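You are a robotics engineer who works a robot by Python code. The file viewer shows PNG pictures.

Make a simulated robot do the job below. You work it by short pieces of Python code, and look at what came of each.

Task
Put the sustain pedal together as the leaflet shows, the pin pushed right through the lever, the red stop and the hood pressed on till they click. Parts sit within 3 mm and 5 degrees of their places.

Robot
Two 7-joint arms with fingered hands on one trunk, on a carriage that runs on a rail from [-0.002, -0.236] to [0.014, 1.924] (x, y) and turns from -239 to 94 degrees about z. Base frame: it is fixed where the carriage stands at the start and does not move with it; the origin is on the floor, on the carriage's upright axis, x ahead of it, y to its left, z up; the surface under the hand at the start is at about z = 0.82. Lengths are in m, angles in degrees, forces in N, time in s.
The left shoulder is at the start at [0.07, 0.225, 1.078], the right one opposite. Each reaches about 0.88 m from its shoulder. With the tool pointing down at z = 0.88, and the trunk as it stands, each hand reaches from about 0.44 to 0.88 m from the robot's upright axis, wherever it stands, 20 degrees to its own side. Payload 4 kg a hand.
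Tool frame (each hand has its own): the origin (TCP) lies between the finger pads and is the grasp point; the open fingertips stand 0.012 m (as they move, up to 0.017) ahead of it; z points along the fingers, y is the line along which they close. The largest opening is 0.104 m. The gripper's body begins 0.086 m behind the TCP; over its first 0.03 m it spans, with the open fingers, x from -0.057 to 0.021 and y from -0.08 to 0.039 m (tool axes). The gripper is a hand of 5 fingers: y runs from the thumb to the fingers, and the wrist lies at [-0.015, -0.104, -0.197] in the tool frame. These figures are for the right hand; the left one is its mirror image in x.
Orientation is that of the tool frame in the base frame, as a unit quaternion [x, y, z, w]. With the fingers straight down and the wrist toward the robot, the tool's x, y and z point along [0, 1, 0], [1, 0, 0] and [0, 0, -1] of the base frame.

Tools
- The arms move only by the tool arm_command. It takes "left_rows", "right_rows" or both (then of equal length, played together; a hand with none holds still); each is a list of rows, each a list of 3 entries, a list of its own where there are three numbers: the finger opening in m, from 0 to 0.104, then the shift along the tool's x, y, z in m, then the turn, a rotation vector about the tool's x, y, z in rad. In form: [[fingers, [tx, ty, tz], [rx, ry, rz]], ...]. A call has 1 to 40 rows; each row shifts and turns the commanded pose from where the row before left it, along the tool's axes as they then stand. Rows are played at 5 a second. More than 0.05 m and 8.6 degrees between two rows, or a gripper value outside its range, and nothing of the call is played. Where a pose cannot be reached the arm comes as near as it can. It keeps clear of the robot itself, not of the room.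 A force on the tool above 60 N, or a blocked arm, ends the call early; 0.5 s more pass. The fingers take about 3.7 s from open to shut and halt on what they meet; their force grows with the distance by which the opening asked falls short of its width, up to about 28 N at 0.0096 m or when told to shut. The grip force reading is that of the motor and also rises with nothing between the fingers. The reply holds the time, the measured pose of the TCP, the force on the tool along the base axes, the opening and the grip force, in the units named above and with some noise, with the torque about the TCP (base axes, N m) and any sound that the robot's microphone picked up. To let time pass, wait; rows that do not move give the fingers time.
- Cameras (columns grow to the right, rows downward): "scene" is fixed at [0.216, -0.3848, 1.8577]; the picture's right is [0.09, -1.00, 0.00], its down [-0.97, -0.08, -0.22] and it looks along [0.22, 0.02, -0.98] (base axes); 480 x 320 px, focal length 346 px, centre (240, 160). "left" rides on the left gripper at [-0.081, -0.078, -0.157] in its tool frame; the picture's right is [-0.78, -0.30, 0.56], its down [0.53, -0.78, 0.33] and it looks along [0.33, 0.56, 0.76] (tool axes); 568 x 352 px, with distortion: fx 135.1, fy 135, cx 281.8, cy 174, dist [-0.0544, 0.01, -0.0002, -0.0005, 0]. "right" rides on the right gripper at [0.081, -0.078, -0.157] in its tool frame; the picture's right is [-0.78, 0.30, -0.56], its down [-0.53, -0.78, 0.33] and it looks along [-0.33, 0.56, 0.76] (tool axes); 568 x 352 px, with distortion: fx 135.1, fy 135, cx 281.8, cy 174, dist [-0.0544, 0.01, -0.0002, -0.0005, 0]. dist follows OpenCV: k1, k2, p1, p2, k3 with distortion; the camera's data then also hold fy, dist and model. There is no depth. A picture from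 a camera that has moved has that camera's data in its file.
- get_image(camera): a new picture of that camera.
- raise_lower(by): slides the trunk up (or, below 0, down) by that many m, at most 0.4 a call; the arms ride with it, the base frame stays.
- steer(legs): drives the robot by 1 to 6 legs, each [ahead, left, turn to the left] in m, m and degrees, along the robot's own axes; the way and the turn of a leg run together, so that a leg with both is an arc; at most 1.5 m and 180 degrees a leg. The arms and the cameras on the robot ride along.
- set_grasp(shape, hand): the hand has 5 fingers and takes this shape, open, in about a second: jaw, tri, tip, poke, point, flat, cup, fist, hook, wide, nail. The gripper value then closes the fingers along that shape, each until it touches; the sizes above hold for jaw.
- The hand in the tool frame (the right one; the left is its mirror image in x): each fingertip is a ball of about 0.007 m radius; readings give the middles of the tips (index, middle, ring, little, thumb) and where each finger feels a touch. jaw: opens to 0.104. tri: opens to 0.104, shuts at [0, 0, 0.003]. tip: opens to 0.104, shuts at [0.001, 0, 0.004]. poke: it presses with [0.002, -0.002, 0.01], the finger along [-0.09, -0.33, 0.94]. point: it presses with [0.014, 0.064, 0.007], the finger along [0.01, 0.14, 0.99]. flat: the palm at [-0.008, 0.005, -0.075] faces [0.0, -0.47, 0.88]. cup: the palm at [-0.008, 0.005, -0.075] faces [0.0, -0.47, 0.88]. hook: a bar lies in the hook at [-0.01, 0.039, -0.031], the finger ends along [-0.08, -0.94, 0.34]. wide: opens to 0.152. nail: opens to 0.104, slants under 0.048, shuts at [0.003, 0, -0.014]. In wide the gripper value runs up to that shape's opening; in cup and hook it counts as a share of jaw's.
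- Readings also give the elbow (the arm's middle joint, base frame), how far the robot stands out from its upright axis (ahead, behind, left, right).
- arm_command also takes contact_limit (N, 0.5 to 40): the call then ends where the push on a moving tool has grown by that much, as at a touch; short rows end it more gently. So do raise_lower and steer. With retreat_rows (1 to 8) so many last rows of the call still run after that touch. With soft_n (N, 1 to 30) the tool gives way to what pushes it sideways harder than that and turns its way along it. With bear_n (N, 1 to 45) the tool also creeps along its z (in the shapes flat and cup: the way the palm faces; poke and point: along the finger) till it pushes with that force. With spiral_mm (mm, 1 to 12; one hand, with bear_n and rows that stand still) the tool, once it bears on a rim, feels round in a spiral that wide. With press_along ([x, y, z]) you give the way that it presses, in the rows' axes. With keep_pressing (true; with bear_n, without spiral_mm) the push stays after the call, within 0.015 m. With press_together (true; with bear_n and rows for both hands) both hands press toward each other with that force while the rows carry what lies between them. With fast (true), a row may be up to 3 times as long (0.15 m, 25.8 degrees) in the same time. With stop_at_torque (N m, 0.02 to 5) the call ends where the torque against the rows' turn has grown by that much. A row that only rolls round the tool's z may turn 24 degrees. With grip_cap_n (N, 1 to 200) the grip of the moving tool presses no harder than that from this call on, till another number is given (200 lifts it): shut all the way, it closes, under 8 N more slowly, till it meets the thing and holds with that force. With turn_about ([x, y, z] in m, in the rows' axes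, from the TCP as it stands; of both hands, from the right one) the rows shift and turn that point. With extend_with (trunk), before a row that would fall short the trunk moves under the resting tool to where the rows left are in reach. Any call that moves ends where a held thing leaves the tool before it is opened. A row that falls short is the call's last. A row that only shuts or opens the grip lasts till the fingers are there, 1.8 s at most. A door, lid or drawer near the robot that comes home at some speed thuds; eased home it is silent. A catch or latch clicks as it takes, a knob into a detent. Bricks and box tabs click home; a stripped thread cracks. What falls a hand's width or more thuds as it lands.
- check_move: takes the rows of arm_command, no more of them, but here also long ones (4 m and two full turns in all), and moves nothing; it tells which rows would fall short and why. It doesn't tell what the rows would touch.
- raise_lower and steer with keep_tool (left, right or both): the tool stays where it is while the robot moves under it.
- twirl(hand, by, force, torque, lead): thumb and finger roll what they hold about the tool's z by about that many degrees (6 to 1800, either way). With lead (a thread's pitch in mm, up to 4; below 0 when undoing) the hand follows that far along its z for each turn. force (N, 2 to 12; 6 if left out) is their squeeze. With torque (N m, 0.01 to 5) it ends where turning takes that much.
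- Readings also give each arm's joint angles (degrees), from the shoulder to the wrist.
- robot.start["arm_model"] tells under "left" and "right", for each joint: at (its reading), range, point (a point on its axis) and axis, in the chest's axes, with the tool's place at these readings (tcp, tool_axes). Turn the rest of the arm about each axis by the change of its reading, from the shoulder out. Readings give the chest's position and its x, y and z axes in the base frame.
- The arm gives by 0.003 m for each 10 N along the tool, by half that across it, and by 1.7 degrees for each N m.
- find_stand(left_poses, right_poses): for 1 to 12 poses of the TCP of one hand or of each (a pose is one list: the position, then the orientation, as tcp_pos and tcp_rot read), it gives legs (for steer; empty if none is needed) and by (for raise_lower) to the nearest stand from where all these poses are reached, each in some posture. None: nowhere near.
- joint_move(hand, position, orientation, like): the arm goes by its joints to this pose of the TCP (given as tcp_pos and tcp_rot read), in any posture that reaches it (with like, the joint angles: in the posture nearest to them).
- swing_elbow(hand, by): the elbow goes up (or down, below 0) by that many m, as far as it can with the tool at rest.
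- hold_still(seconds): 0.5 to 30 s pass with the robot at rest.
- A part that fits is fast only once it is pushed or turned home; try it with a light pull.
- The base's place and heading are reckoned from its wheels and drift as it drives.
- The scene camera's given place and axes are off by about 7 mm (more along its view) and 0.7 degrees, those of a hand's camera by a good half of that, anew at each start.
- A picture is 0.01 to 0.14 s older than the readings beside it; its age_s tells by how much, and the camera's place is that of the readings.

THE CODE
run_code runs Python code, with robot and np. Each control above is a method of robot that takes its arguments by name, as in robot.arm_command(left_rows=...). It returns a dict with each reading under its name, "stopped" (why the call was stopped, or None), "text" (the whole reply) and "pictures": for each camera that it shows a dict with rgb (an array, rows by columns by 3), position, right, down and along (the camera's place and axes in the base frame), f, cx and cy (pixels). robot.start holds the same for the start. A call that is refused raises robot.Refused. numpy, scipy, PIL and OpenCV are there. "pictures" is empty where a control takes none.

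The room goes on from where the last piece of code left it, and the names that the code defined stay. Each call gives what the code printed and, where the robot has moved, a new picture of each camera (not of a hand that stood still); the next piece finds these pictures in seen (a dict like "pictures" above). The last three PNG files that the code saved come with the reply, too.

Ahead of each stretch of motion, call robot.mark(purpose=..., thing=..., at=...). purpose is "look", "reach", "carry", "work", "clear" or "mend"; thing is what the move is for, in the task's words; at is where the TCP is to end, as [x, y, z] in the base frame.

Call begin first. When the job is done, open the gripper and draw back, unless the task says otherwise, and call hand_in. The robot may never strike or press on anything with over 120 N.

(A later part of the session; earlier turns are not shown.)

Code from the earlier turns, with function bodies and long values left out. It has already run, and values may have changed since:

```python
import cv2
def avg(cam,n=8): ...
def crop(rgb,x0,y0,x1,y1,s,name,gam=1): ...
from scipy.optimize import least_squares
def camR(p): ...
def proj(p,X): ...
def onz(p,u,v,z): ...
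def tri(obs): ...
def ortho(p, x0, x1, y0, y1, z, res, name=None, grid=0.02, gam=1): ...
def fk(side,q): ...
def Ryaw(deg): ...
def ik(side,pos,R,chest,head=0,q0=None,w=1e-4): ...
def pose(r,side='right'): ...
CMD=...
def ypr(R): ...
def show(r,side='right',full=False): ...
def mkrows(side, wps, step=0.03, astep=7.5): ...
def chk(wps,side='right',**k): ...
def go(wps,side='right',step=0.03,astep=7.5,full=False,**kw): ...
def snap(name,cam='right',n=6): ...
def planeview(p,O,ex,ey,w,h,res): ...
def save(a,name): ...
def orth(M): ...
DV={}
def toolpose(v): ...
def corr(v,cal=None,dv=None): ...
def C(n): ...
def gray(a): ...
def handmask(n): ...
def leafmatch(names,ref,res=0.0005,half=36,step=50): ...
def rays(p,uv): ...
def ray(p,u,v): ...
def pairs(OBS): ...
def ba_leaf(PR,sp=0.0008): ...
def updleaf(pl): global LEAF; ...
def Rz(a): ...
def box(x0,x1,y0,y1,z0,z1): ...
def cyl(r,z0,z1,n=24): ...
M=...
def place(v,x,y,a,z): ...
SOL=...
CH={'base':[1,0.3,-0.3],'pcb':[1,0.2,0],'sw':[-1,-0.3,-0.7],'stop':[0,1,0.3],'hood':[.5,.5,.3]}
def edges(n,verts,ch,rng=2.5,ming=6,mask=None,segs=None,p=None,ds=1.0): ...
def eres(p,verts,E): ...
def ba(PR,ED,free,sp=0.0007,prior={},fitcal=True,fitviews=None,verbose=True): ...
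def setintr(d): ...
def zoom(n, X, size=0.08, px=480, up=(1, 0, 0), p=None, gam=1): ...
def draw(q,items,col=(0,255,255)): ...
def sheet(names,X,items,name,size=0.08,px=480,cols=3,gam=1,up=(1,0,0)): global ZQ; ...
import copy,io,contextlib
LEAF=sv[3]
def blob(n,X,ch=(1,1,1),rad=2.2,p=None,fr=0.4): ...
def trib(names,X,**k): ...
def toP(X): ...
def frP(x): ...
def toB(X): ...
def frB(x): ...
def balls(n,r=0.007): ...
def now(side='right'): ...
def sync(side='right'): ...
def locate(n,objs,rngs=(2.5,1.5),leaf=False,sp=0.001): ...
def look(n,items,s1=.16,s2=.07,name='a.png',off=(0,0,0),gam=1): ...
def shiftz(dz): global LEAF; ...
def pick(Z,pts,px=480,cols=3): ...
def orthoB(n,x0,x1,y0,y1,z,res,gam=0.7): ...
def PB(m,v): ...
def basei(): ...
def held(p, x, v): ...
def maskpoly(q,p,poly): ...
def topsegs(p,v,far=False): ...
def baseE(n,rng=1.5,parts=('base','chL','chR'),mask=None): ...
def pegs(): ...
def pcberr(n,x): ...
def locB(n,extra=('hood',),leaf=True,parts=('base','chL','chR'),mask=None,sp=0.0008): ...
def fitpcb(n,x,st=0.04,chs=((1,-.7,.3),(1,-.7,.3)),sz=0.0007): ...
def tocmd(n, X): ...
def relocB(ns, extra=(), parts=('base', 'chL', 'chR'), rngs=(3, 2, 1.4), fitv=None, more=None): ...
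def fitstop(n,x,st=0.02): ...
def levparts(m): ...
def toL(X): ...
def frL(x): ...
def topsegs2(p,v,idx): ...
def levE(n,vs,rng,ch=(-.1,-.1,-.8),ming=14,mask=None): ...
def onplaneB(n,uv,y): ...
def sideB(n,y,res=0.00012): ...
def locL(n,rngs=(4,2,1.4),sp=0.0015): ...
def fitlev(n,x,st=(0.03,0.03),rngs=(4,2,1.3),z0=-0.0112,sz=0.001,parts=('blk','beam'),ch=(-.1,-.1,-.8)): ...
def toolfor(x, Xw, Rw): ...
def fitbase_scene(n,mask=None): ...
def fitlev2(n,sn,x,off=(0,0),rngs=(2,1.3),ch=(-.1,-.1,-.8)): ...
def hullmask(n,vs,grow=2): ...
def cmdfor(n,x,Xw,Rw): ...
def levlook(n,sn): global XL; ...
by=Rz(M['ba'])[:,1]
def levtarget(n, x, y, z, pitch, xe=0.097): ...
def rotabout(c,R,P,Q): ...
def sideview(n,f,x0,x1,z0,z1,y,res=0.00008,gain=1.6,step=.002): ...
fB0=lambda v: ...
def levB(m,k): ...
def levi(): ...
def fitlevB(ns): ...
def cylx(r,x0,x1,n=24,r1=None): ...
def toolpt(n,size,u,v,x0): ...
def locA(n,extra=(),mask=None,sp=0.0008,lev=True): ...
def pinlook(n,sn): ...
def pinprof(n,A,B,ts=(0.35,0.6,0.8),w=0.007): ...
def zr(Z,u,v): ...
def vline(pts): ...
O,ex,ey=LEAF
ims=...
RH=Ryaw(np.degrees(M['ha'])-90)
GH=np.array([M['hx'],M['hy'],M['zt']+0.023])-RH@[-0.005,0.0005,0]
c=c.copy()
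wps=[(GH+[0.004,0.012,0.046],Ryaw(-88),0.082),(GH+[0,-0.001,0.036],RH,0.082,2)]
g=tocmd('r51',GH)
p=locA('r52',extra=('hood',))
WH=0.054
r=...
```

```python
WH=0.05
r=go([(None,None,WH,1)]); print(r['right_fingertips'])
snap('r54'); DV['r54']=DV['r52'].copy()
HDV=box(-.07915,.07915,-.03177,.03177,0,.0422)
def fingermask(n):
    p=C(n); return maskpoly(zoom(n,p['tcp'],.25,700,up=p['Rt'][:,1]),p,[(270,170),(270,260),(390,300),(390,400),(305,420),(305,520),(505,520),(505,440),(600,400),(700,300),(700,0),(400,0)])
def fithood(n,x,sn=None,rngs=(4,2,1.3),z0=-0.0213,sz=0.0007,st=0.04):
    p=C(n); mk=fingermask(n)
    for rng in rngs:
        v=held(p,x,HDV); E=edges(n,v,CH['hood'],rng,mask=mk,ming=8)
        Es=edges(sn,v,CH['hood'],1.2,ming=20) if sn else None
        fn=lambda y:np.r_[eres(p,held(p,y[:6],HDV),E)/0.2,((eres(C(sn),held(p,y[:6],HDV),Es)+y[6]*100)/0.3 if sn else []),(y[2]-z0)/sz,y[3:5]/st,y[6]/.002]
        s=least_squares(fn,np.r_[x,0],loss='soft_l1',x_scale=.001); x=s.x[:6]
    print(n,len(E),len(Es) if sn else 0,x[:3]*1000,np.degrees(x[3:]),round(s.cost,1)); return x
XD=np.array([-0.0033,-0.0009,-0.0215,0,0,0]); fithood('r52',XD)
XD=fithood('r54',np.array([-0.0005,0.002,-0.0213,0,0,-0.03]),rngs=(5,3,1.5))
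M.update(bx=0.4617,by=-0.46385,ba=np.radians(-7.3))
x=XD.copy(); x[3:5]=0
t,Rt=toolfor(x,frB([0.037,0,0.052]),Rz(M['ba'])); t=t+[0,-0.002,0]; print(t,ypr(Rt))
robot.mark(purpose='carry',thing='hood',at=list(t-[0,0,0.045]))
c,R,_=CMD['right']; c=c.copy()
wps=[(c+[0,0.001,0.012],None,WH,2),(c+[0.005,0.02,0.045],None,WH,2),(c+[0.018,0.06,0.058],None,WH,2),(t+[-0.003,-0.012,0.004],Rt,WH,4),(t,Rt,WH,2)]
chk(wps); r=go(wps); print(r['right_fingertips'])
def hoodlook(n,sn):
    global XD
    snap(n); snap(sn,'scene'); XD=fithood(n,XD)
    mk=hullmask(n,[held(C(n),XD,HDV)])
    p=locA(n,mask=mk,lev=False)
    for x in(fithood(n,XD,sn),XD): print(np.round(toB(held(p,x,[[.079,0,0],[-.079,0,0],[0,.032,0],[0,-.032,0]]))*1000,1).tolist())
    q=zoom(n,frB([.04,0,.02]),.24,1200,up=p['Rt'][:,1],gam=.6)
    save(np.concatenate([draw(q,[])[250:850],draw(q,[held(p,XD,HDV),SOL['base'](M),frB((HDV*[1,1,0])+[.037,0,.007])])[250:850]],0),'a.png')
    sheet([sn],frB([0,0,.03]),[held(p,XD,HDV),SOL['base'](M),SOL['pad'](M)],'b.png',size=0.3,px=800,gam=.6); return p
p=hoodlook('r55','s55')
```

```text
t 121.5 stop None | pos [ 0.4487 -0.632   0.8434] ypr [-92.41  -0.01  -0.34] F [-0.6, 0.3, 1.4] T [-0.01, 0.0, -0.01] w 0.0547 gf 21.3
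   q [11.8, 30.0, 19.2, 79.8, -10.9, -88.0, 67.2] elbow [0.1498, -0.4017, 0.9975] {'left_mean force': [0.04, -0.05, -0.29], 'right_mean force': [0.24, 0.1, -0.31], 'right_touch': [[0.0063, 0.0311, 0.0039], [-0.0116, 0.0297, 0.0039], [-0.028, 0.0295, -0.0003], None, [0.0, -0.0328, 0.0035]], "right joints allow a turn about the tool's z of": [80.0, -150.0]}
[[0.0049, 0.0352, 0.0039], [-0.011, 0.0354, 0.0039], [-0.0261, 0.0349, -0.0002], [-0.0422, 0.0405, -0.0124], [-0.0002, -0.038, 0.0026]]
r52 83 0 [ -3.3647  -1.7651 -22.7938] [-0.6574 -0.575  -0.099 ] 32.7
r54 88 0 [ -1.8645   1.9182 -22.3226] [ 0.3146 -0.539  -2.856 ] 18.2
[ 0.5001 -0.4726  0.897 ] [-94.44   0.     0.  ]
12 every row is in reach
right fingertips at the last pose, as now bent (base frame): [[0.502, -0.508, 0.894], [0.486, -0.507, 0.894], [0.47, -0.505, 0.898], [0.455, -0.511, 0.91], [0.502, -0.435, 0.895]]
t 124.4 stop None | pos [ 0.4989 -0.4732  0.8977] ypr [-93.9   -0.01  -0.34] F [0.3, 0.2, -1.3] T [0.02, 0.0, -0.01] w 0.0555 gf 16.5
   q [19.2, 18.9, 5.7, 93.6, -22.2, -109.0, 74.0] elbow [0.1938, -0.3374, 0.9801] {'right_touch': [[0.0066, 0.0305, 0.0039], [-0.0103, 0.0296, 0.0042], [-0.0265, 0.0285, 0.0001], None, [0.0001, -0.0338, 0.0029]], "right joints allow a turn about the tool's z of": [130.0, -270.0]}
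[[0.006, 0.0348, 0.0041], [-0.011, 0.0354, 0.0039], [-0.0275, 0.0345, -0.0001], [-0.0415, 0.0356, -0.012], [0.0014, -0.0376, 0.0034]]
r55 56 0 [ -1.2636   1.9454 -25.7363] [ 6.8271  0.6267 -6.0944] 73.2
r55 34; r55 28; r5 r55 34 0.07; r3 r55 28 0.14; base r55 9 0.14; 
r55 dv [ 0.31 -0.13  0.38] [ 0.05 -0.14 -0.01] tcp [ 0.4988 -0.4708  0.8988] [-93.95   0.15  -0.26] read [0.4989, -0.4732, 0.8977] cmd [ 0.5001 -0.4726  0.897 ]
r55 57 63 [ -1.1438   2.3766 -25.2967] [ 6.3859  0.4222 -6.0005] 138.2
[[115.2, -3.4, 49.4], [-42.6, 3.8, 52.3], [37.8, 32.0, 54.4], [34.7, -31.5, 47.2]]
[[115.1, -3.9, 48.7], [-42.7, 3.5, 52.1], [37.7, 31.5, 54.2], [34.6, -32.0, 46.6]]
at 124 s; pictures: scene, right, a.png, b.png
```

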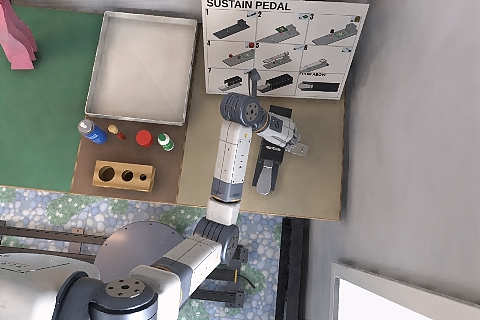

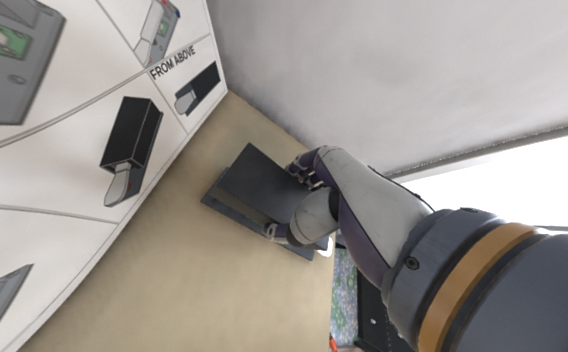

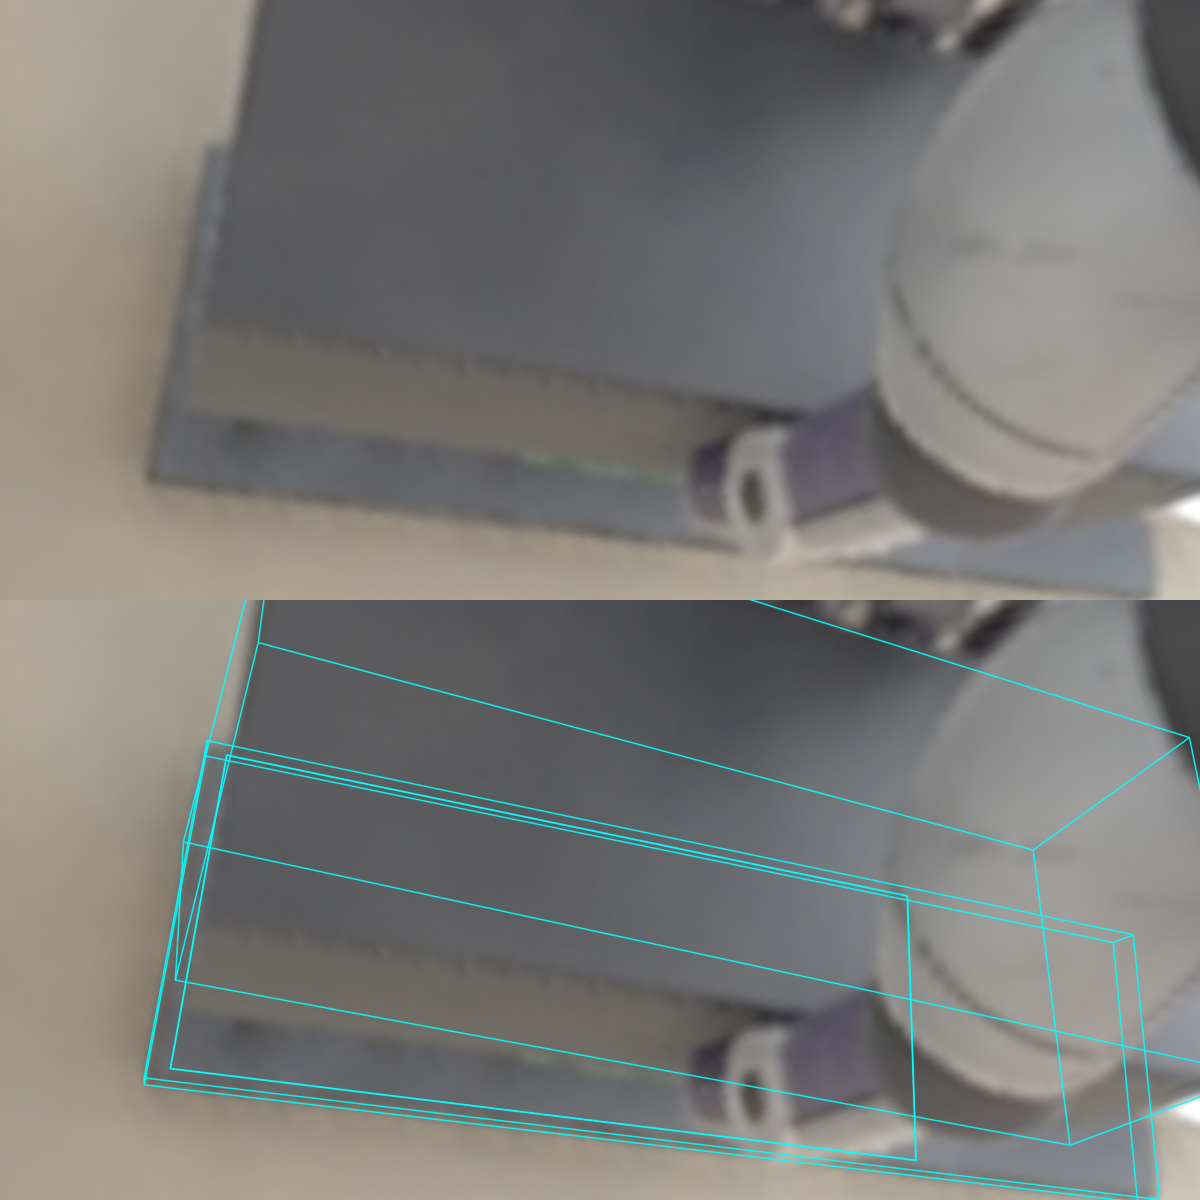

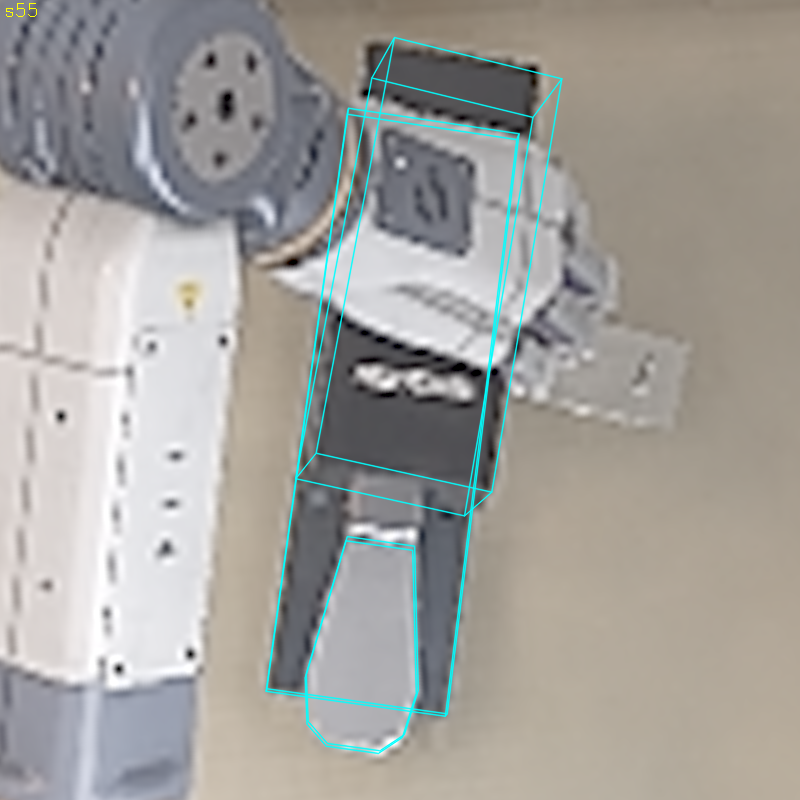

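```python
def oseg(p,v,i,j,inside):
    m=(v[i]+v[j])/2; u=proj(p,m); d=proj(p,m+1e-3*(v[j]-v[i]))-u; nr=np.array([d[1],-d[0]])
    return (i,j) if nr@(u-proj(p,m+1e-2*(inside-m)))>0 else (j,i)
def hoodE(n,v,rng):
    p=C(n); mk=fingermask(n); top=v[[1,3,5,7]].mean(0); sd=v[[2,3,6,7]].mean(0); out=[]
    for (i,j),ins,ch,mg in(((5,7),top,[.4,.4,.4],8),((1,5),top,[.5,.4,.3],8),((3,7),top,[1,0,-1],3),((2,6),sd,[-1,0,1],3),((6,7),sd,[-1,0,1],3),((1,3),top,[1,0,-.3],15),((2,3),sd,[.4,.4,.4],15)):
        out.append(edges(n,v,ch,rng,mask=mk,ming=mg,segs=[oseg(p,v,i,j,ins)]))
    return out
def hoodS(sn,v,rng=1.2):
    p=C(sn); top=v[[1,3,5,7]].mean(0); E=[edges(sn,v,[.5,.4,.1],rng,ming=25,segs=[oseg(p,v,5,7,top)])]
    mk=np.ones((320,480),np.uint8); t=C(HN); cv2.fillConvexPoly(mk,cv2.convexHull(np.round(proj(p,t['tcp']+np.r_[box(-.06,.028,-.08,.06,-.12,-.01),box(-.07,.04,-.16,-.05,-.25,-.13)]@t['Rt'].T)).astype(np.int32)),0)
    E.append(edges(sn,v,[.5,.4,.1],rng,ming=25,mask=mk,segs=[oseg(p,v,1,5,top)]))
    return np.concatenate(E)
def fithood(n,x,sn=None,rngs=(2.5,1.8,1.3),z0=-0.0218,sz=0.0007,st=0.04):
    global HN
    p=C(n); HN=n
    for rng in rngs:
        v=held(p,x,HDV); El=hoodE(n,v,rng); E=np.concatenate(El); Es=hoodS(sn,v) if sn else None
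        fn=lambda y:np.r_[eres(p,held(p,y,HDV),E)/0.2,(eres(C(sn),held(p,y,HDV),Es)/0.3 if sn else []),(y[2]-z0)/sz,y[3:5]/st]
        s=least_squares(fn,x,loss='soft_l1',x_scale=.001); x=s.x
    print(n,[len(e) for e in El],[round(float(np.median(eres(p,held(p,x,HDV),e))),2) for e in El if len(e)],len(Es) if sn else 0,x[:3]*1000,np.degrees(x[3:]),round(s.cost,1)); return x
XD0=np.array([-0.0019,0.0019,-0.0223,0,0,np.radians(-2.85)])
XD=fithood('r55',XD0)
# base again, from views placed by the leaflet
def baseE2(n,rng,occ):
    p=C(n); v=SOL['base'](M); return edges(n,v,[1,0.3,-0.3],rng,ming=15,mask=hullmask(n,occ) if n[0]=='r' else hullmask(n,occ,1))
for rng in(2.5,1.4):
    E={}
    E.update(baseE('r50',rng,('base',),hullmask('r50',levi()+basei()[1:]))); E.update(levE('r50',{k:SOL[k](M) for k in('blk',)},rng))
    E.update(baseE('r51',rng,('chR',)))
    E['base','r55']=baseE2('r55',rng,[held(C('r55'),XD,HDV),SOL['pad'](M)])
    E['base','s55']=baseE2('s55',1.2,[held(C('r55'),XD,HDV),SOL['pad'](M),frB(box(-.04,.2,-.1,.1,0,.1))])
    E['hood','r51']=edges('r51',SOL['hood'](M),CH['hood'],rng,mask=handmask('r51'),ming=15)
    ba(pairs({**leafmatch(['r50','r51','r55'],'r5',half=28,step=32),**leafmatch(['r50','r55'],'r3',half=28,step=32)}),E,['bx','by','ba'],fitcal=False,fitviews=['r50','r51','r55'],verbose=rng<2)
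def hoodshow(n,sn):
    p=C(n)
    for x in(fithood(n,XD,sn),XD): print(np.round(toB(held(p,x,[[.079,0,0],[-.079,0,0],[0,.032,0],[0,-.032,0]]))*1000,1).tolist())
    q=zoom(n,frB([.035,0,.03]),.25,1200,up=p['Rt'][:,1],gam=.6)
    save(np.concatenate([draw(q,[])[500:900],draw(q,[held(p,XD,HDV),SOL['base'](M),frB((HDV*[1,1,0])+[.037,0,.007])])[150:900]],0),'a.png')
    sheet([sn],frB([0,0,.03]),[held(p,XD,HDV),SOL['base'](M),SOL['pad'](M)],'b.png',size=0.3,px=800,gam=.6); return p
p=hoodshow('r55','s55')
```

```text
r55 [36, 9, 21, 18, 8, 8, 9] [-0.03, -0.01, 0.01, -0.03, 0.21, 0.03, 0.09] 0 [ -1.2423   2.377  -22.3384] [ 0.5108 -1.7673 -2.6264] 24.8
r50 40; r51 2; r55 35; r50 89; r55 28; r50 40; r51 2; r55 34; r50 87; r55 28; r5 r50 40 0.07; r5 r55 34 0.07; r5 r51 2 0.06; r3 r50 87 0.06; r3 r55 28 0.14; base r50 42 0.1; blk r50 39 0.14; chR r51 58 0.08; base r55 29 0.08; base s55 26 0.1; hood r51 61 0.16; 
cost 132.62726003074656
{'bx': 461.68, 'by': -463.88, 'ba': -7.37}
r50 [-0.34 -0.98  0.18] [ 0.01  0.01 -0.05]
r51 [0.68 0.21 0.34] [-0.29 -0.03  0.17]
r55 [ 0.34 -0.15  0.37] [ 0.04 -0.12 -0.01]
r55 [35, 9, 21, 18, 8, 8, 9] [-0.06, -0.06, 0.02, -0.05, 0.18, 0.03, 0.09] 18 [ -1.3161   2.3331 -22.4452] [ 0.4995 -1.6918 -2.6551] 32.3
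[[115.1, 1.2, 55.6], [-42.8, -0.8, 51.8], [35.7, 32.2, 54.1], [36.6, -31.8, 53.3]]
[[115.2, 1.3, 55.8], [-42.7, -0.8, 51.8], [35.8, 32.2, 54.2], [36.7, -31.7, 53.4]]
at 124 s; pictures: a.png, b.png
```

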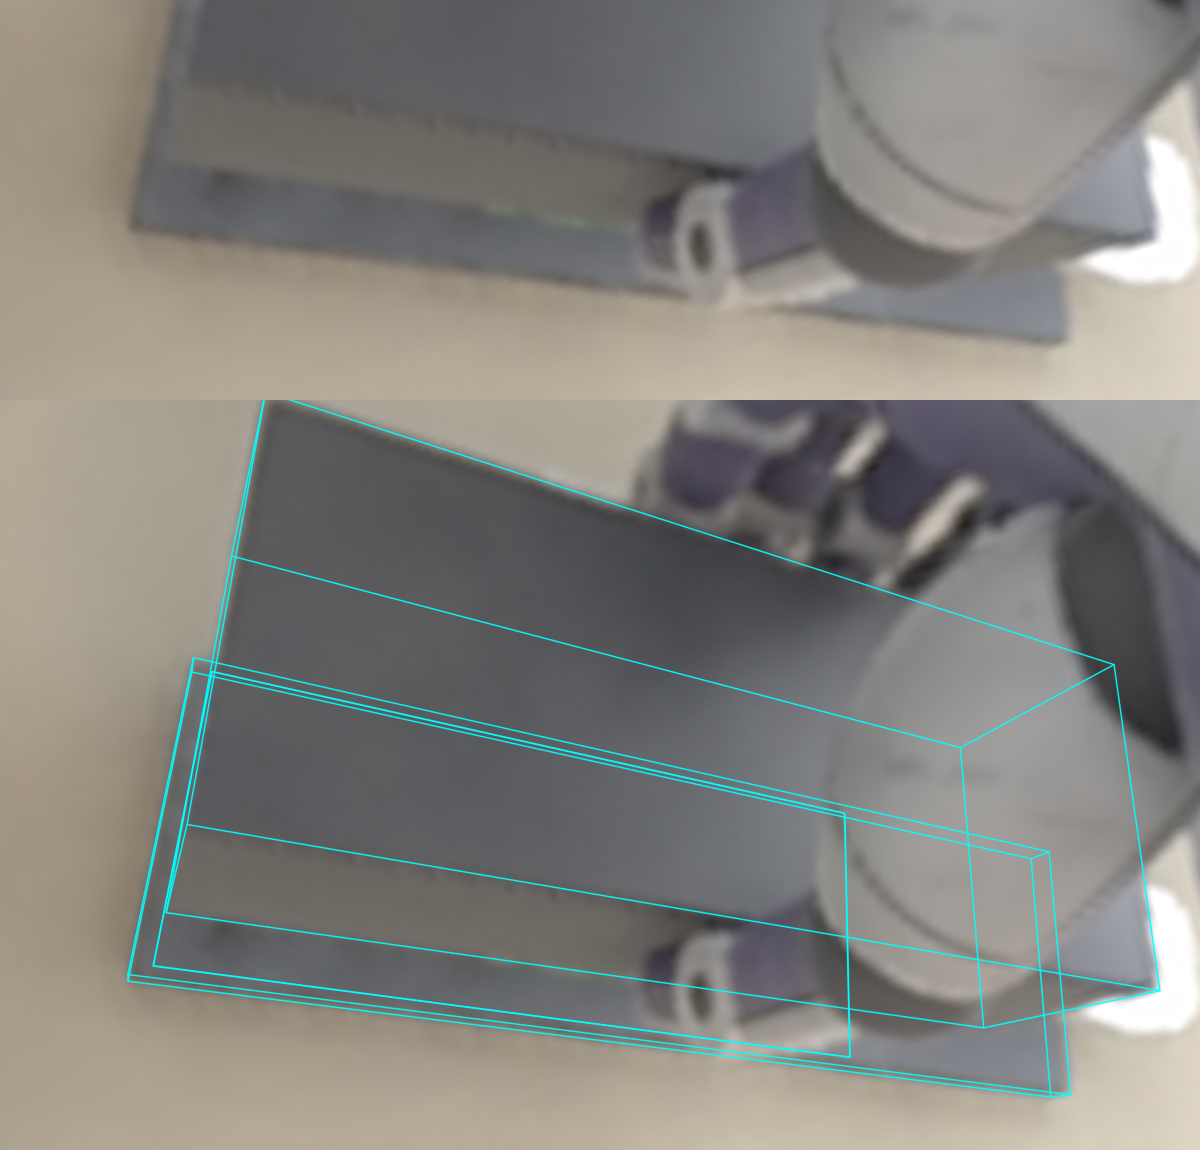

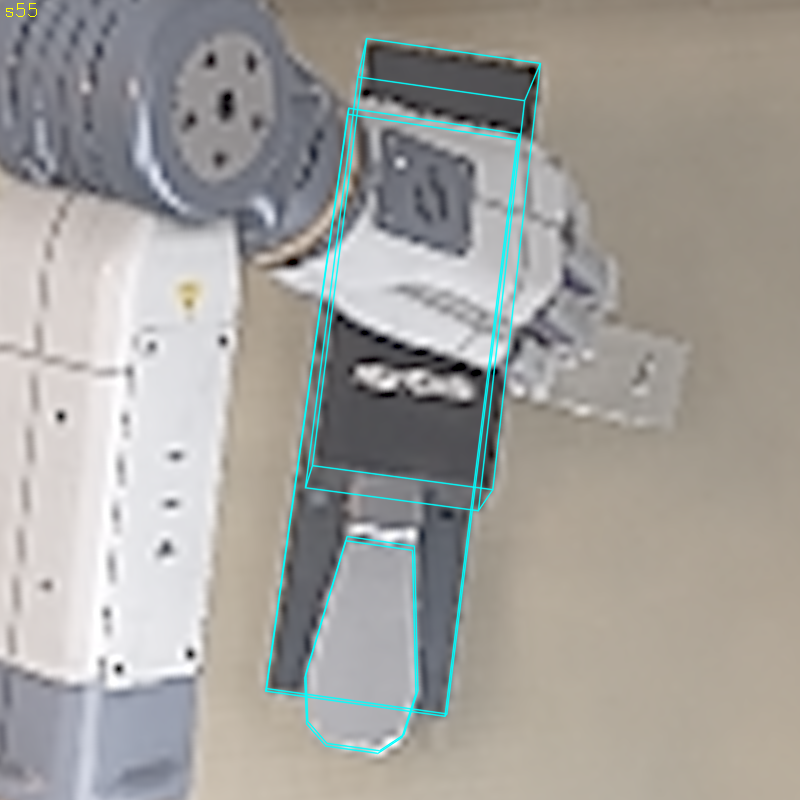

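```python
def hoodlook(n,sn):
    global XD
    snap(n); snap(sn,'scene'); XD=fithood(n,XD)
    f=io.StringIO()
    with contextlib.redirect_stdout(f):
      for rng in(2.2,1.4):
        E={('base',n):baseE2(n,rng,[held(C(n),XD,HDV),SOL['pad'](M)])}
        ba(pairs({**leafmatch([n],'r5',half=28,step=32),**leafmatch([n],'r3',half=28,step=32)}),E,[],fitcal=False,fitviews=[n],sp=.0008)
    print('\n'.join(f.getvalue().split('\n')[-5:-1])); print(C(n)['tcp'],CMD['right'][0])
    return hoodshow(n,sn)
x=XD.copy(); x[3]*=.5
t,Rt=cmdfor('r55',x,frB([0.037,-0.0002,0.047]),Rz(M['ba'])); print(t-CMD['right'][0],ypr(Rt))
r=go([(t,Rt,WH,2),(t-[0,0,0.029],Rt,WH,10)],contact_limit=2.5); print(r['right_fingertips'])
p=hoodlook('r56','s56')
```

```text
[ 0.0013 -0.0005 -0.0068] [-95.23  -0.36  -1.49]
t 127.3 stop None | pos [ 0.5006 -0.475   0.862 ] ypr [-94.69  -0.63  -1.47] F [-0.2, 0.0, -0.5] T [0.0, 0.04, 0.01] w 0.0562 gf 18.3
   q [18.6, 17.8, 5.3, 87.9, -23.3, -104.7, 76.8] elbow [0.1931, -0.3306, 0.9775] {'right_touch': [[0.0064, 0.0314, 0.0043], [-0.0107, 0.03, 0.004], [-0.0276, 0.0293, 0.0005], None, [-0.0006, -0.0341, 0.0026]], "right joints allow a turn about the tool's z of": [120.0, -260.0]}
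[[0.006, 0.0348, 0.0041], [-0.011, 0.0354, 0.0039], [-0.0271, 0.0339, -0.0001], [-0.0415, 0.0356, -0.012], [0.0012, -0.0393, 0.0032]]
r56 [18, 9, 20, 17, 1, 8, 8] [-0.01, 0.0, 0.01, 0.02, 0.69, 0.02, -0.04] 0 [ -1.656    2.4598 -22.3667] [ 0.4817 -0.4089 -2.729 ] 25.0
r56 22; r56 13; r5 r56 22 0.11; r3 r56 13 0.3; base r56 30 0.1; 
cost 39.48578133719609
{}
r56 [-0.35 -1.06 -0.43] [ 0.04 -0.02  0.03]
[ 0.5007 -0.4739  0.863 ] [ 0.5014 -0.4731  0.8612]
r56 [28, 9, 21, 18, 0, 8, 8] [-0.09, -0.14, -0.02, -0.12, 0.01, 0.1] 17 [ -0.5477   2.5379 -22.0109] [ 0.5646  0.443  -3.1185] 109.7
[[117.7, -3.3, 15.6], [-40.2, -2.0, 20.9], [39.0, 29.4, 18.2], [38.5, -34.6, 18.3]]
[[116.6, -2.9, 16.5], [-41.3, -2.6, 19.4], [37.7, 29.2, 17.9], [37.6, -34.8, 18.0]]
at 127 s; pictures: scene, right, a.png, b.png
```

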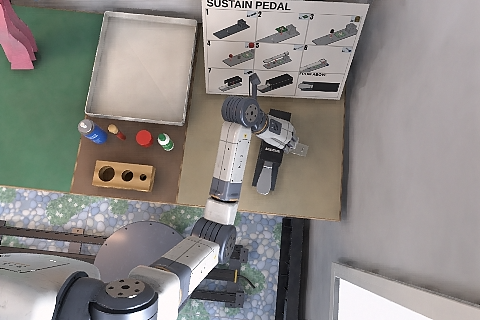

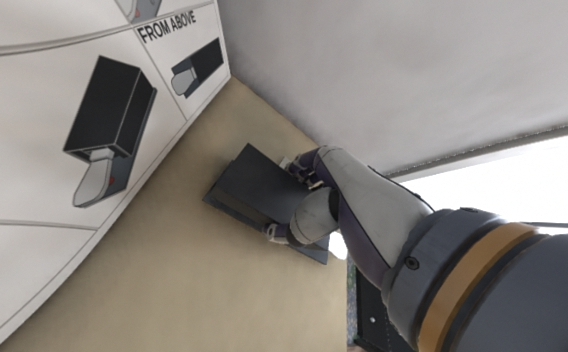

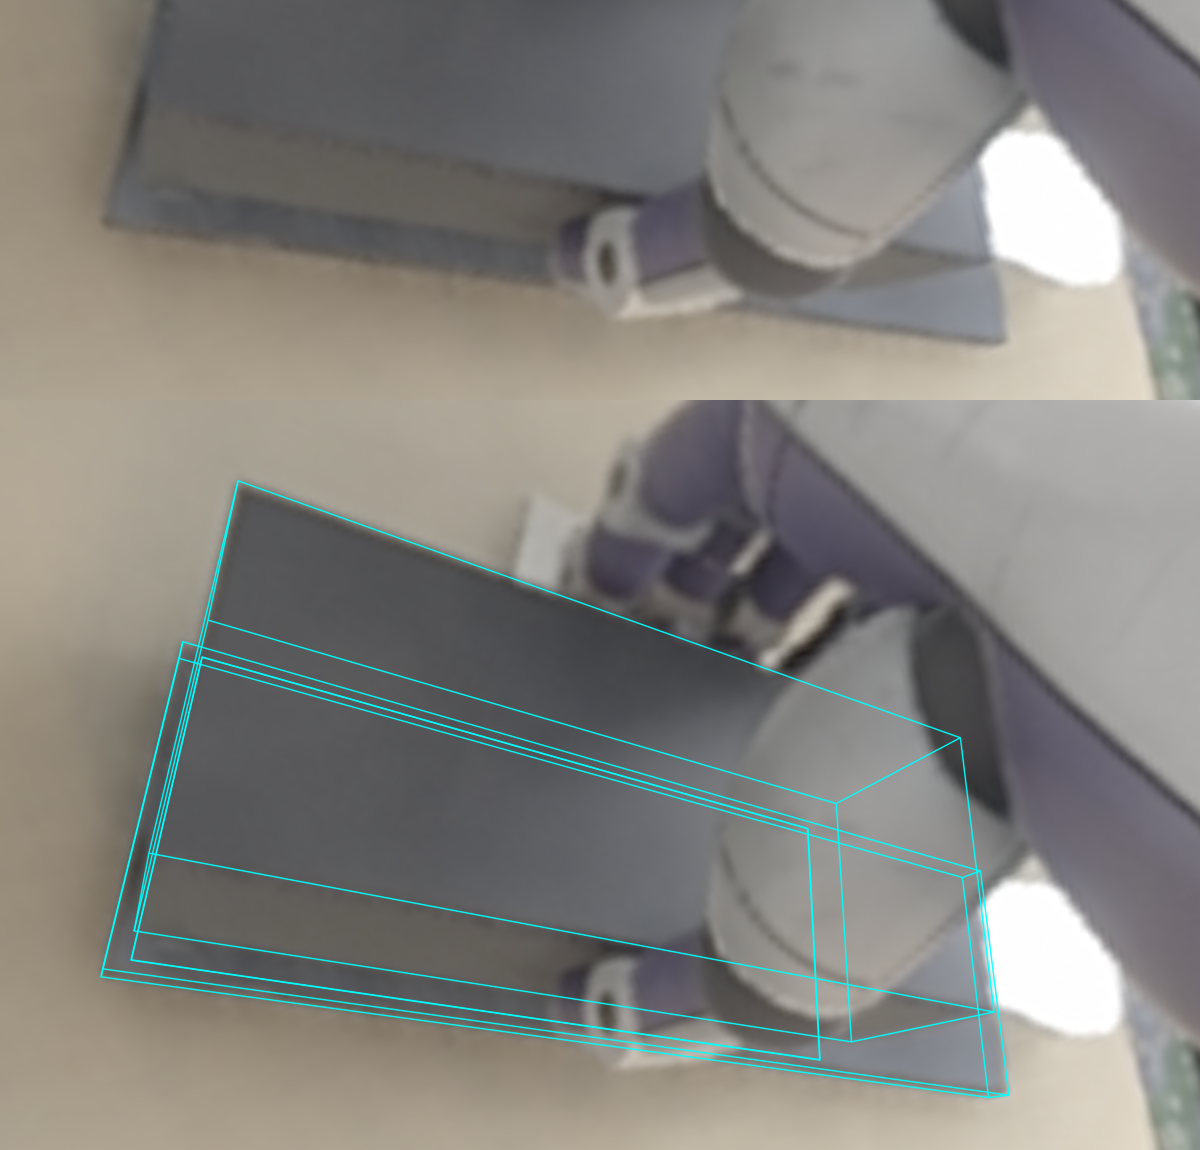

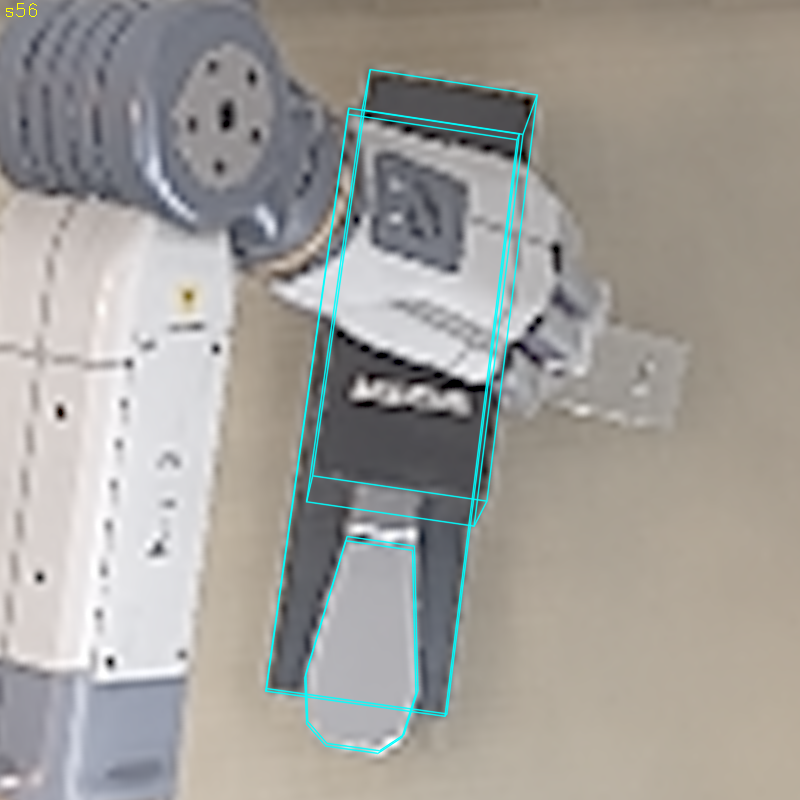

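```python
_hoodE=hoodE
def hoodE(n,v,rng):
    out=_hoodE(n,v,rng); p=C(n); mm=np.zeros((352,568),np.uint8); cv2.fillConvexPoly(mm,cv2.convexHull(np.round(proj(p,SOL['base'](M))).astype(np.int32)),1); mm=cv2.dilate(mm,np.ones((5,5),np.uint8))
    e=out[0]; out[0]=e[mm[np.round(e[:,4]).astype(int),np.round(e[:,3]).astype(int)]==0]; return out
XD=fithood('r56',XD,'s56'); p=C('r56'); print(np.round(toB(held(p,XD,[[.079,0,0],[-.079,0,0],[0,.032,0],[0,-.032,0]]))*1000,1).tolist())
t,Rt=cmdfor('r56',XD,frB([0.037,-0.0002,0.0165]),Rz(M['ba'])); print(t-CMD['right'][0],ypr(Rt))
r=go([(t,Rt,WH,3)],contact_limit=2.5); print(r['right_fingertips'])
p=hoodlook('r57','s57')
```

```text
r56 [15, 9, 20, 17, 1, 8, 8] [-0.03, -0.02, 0.0, 0.02, 0.66, 0.02, -0.04] 17 [ -1.7024   2.4341 -22.4192] [ 0.4696 -0.3773 -2.739 ] 27.9
[[116.6, -2.9, 16.4], [-41.4, -2.7, 19.4], [37.7, 29.2, 17.8], [37.6, -34.8, 17.9]]
[-0.0007  0.0027 -0.0013] [-95.14  -0.31  -0.41]
t 128.4 stop None | pos [ 0.4997 -0.4719  0.8619] ypr [-94.81  -0.49  -0.67] F [0.7, -0.4, -0.8] T [0.0, -0.01, -0.01] w 0.0559 gf 17.3
   q [17.9, 17.4, 5.4, 89.0, -23.4, -104.5, 77.4] elbow [0.1864, -0.3296, 0.9742] {'right_touch': [[0.0056, 0.0295, 0.0036], [-0.0104, 0.0298, 0.0039], [-0.0272, 0.0288, 0.0], None, [-0.0017, -0.0337, 0.0033]], "right joints allow a turn about the tool's z of": [120.0, -260.0]}
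[[0.006, 0.0348, 0.0041], [-0.011, 0.0354, 0.0039], [-0.0271, 0.0339, -0.0001], [-0.0415, 0.0356, -0.012], [-0.0004, -0.0387, 0.0029]]
r57 [13, 9, 19, 18, 7, 8, 11] [0.01, 0.01, 0.05, 0.0, -0.04, 0.12, -0.09] 0 [ -2.3087   2.0268 -22.5523] [-0.187  -0.0881 -2.1244] 21.9
r57 23; r57 13; r5 r57 23 0.11; r3 r57 13 0.25; base r57 48 0.07; 
cost 47.654064340420256
{}
r57 [ 0.61 -0.52 -0.43] [-0.01 -0.03 -0.1 ]
[ 0.4998 -0.4704  0.8619] [ 0.5007 -0.4704  0.8599]
r57 [13, 9, 19, 18, 7, 8, 11] [-0.0, -0.01, 0.04, -0.0, -0.05, 0.12, -0.09] 18 [ -2.3247   2.0178 -22.5785] [-0.1877 -0.0699 -2.1325] 23.9
[[115.0, 0.8, 15.9], [-43.0, -0.4, 17.4], [35.8, 32.2, 16.3], [36.3, -31.8, 17.0]]
[[115.0, 0.8, 15.9], [-43.0, -0.4, 17.4], [35.8, 32.2, 16.3], [36.3, -31.8, 17.0]]
at 128 s; pictures: scene, right, a.png, b.png
```

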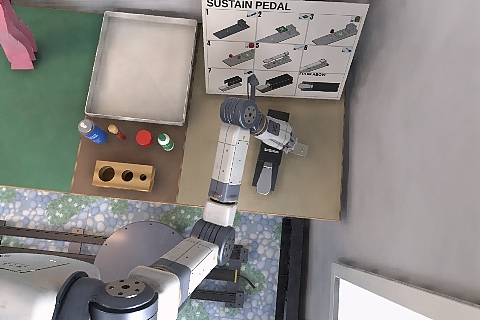

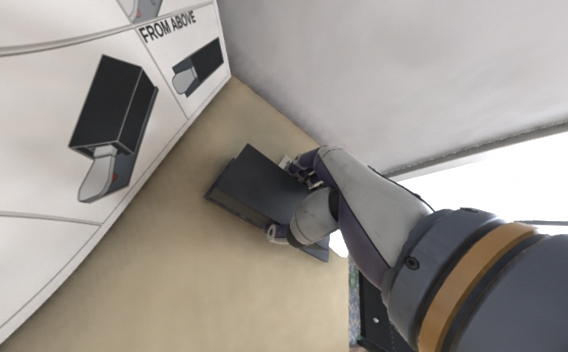

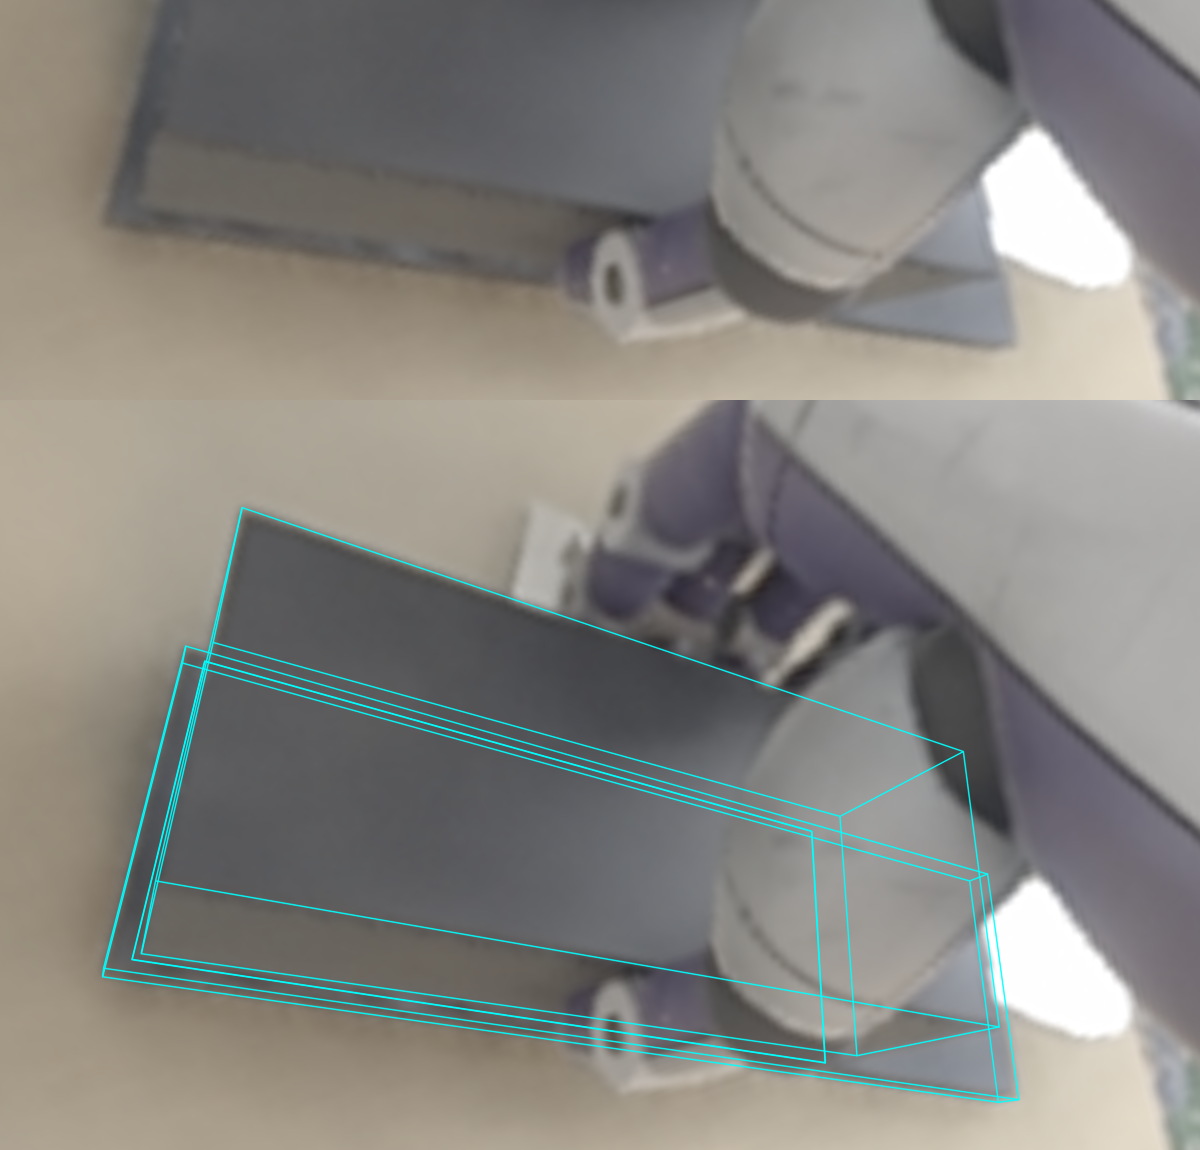

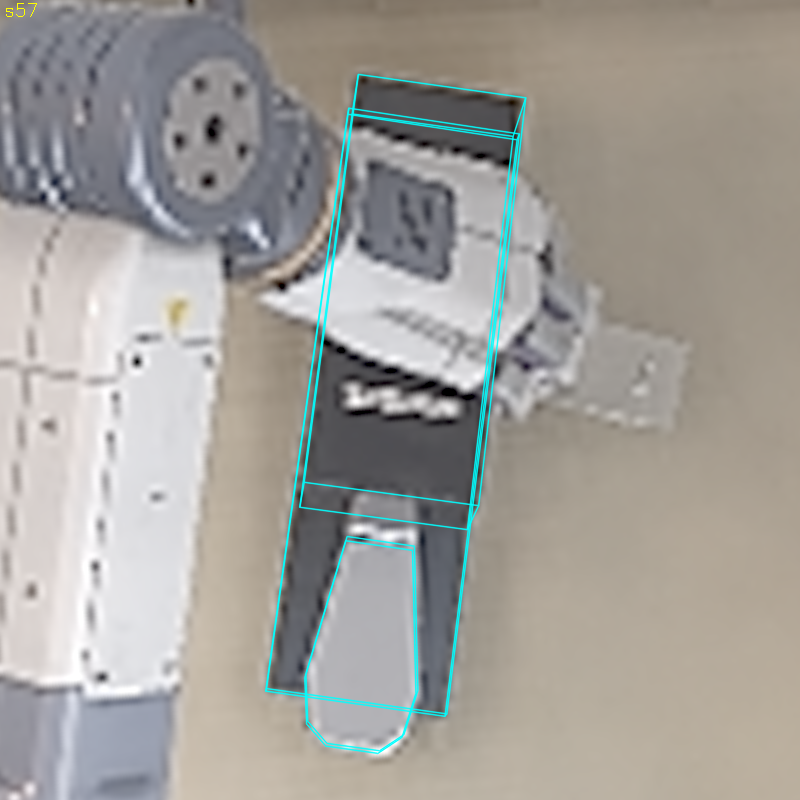

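```python
x=XD.copy(); x[3]=np.radians(0.2)
t,Rt=cmdfor('r57',x,frB([0.037,0.0,0.0155]),Rz(M['ba'])); print(t-CMD['right'][0],ypr(Rt))
robot.mark(purpose='work',thing='hood',at=list(t-[0,0,0.009]))
r=go([(t,Rt,WH,2),(t-[0,0,0.011],Rt,WH,11)],contact_limit=4); print(r['right_fingertips'])
p=hoodlook('r58','s58')
```

```text
[ 0.0007 -0.0004 -0.0012] [-95.6   -0.09   0.16]
t 131.5 stop stopped in row 13 (right hand): the force on the tool changed by as much as was asked; the commanded pose now lies on the row's line, as far along as the tool got | pos [ 0.5015 -0.4723  0.8519] ypr [-95.16  -0.24  -0.22] F [-0.3, -1.2, -0.5] T [0.04, -0.02, 0.02] w 0.0568 gf 18.6
   q [17.5, 17.5, 5.0, 87.8, -22.8, -103.2, 79.1] elbow [0.1832, -0.3304, 0.9745] {'right_touch': [[0.0067, 0.0314, 0.0044], [-0.0108, 0.0298, 0.0037], [-0.0273, 0.0292, 0.0001], None, [0.0002, -0.0336, 0.0027]], "right joints allow a turn about the tool's z of": [120.0, -260.0], 'heard': 'snap', 'stopped in row 13 (right hand)': "the force on the tool changed by as much as was asked; the commanded pose now lies on the row's line, as far along as the tool got"}
[[0.006, 0.0348, 0.0041], [-0.011, 0.0354, 0.0039], [-0.0271, 0.0339, -0.0001], [-0.0415, 0.0356, -0.012], [-0.0004, -0.0387, 0.0029]]
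r58 [12, 9, 20, 3, 7, 5, 12] [-0.01, 0.02, -0.01, 0.21, 0.0, 0.1, -0.06] 0 [ -2.526    1.9318 -22.3016] [-0.1021 -0.081  -2.3177] 23.4
r58 16; r58 9; r5 r58 16 0.08; r3 r58 9 0.32; base r58 40 0.08; 
cost 37.399791345323735
{}
r58 [-1.06  0.8  -0.33] [ 0.05  0.   -0.08]
[ 0.5007 -0.4712  0.853 ] [ 0.5015 -0.4723  0.8519]
r58 [11, 9, 20, 3, 7, 4, 11] [-0.04, 0.0, -0.01, 0.16, 0.01, 0.11, -0.04] 17 [ -2.5366   1.8685 -22.427 ] [-0.1439 -0.0751 -2.3419] 22.1
[[115.9, -0.8, 7.7], [-42.1, -0.3, 8.1], [37.0, 31.4, 7.6], [36.8, -32.6, 8.2]]
[[115.9, -0.7, 7.8], [-42.1, -0.3, 8.2], [37.0, 31.5, 7.8], [36.8, -32.5, 8.3]]
at 132 s; pictures: scene, right, a.png, b.png
```

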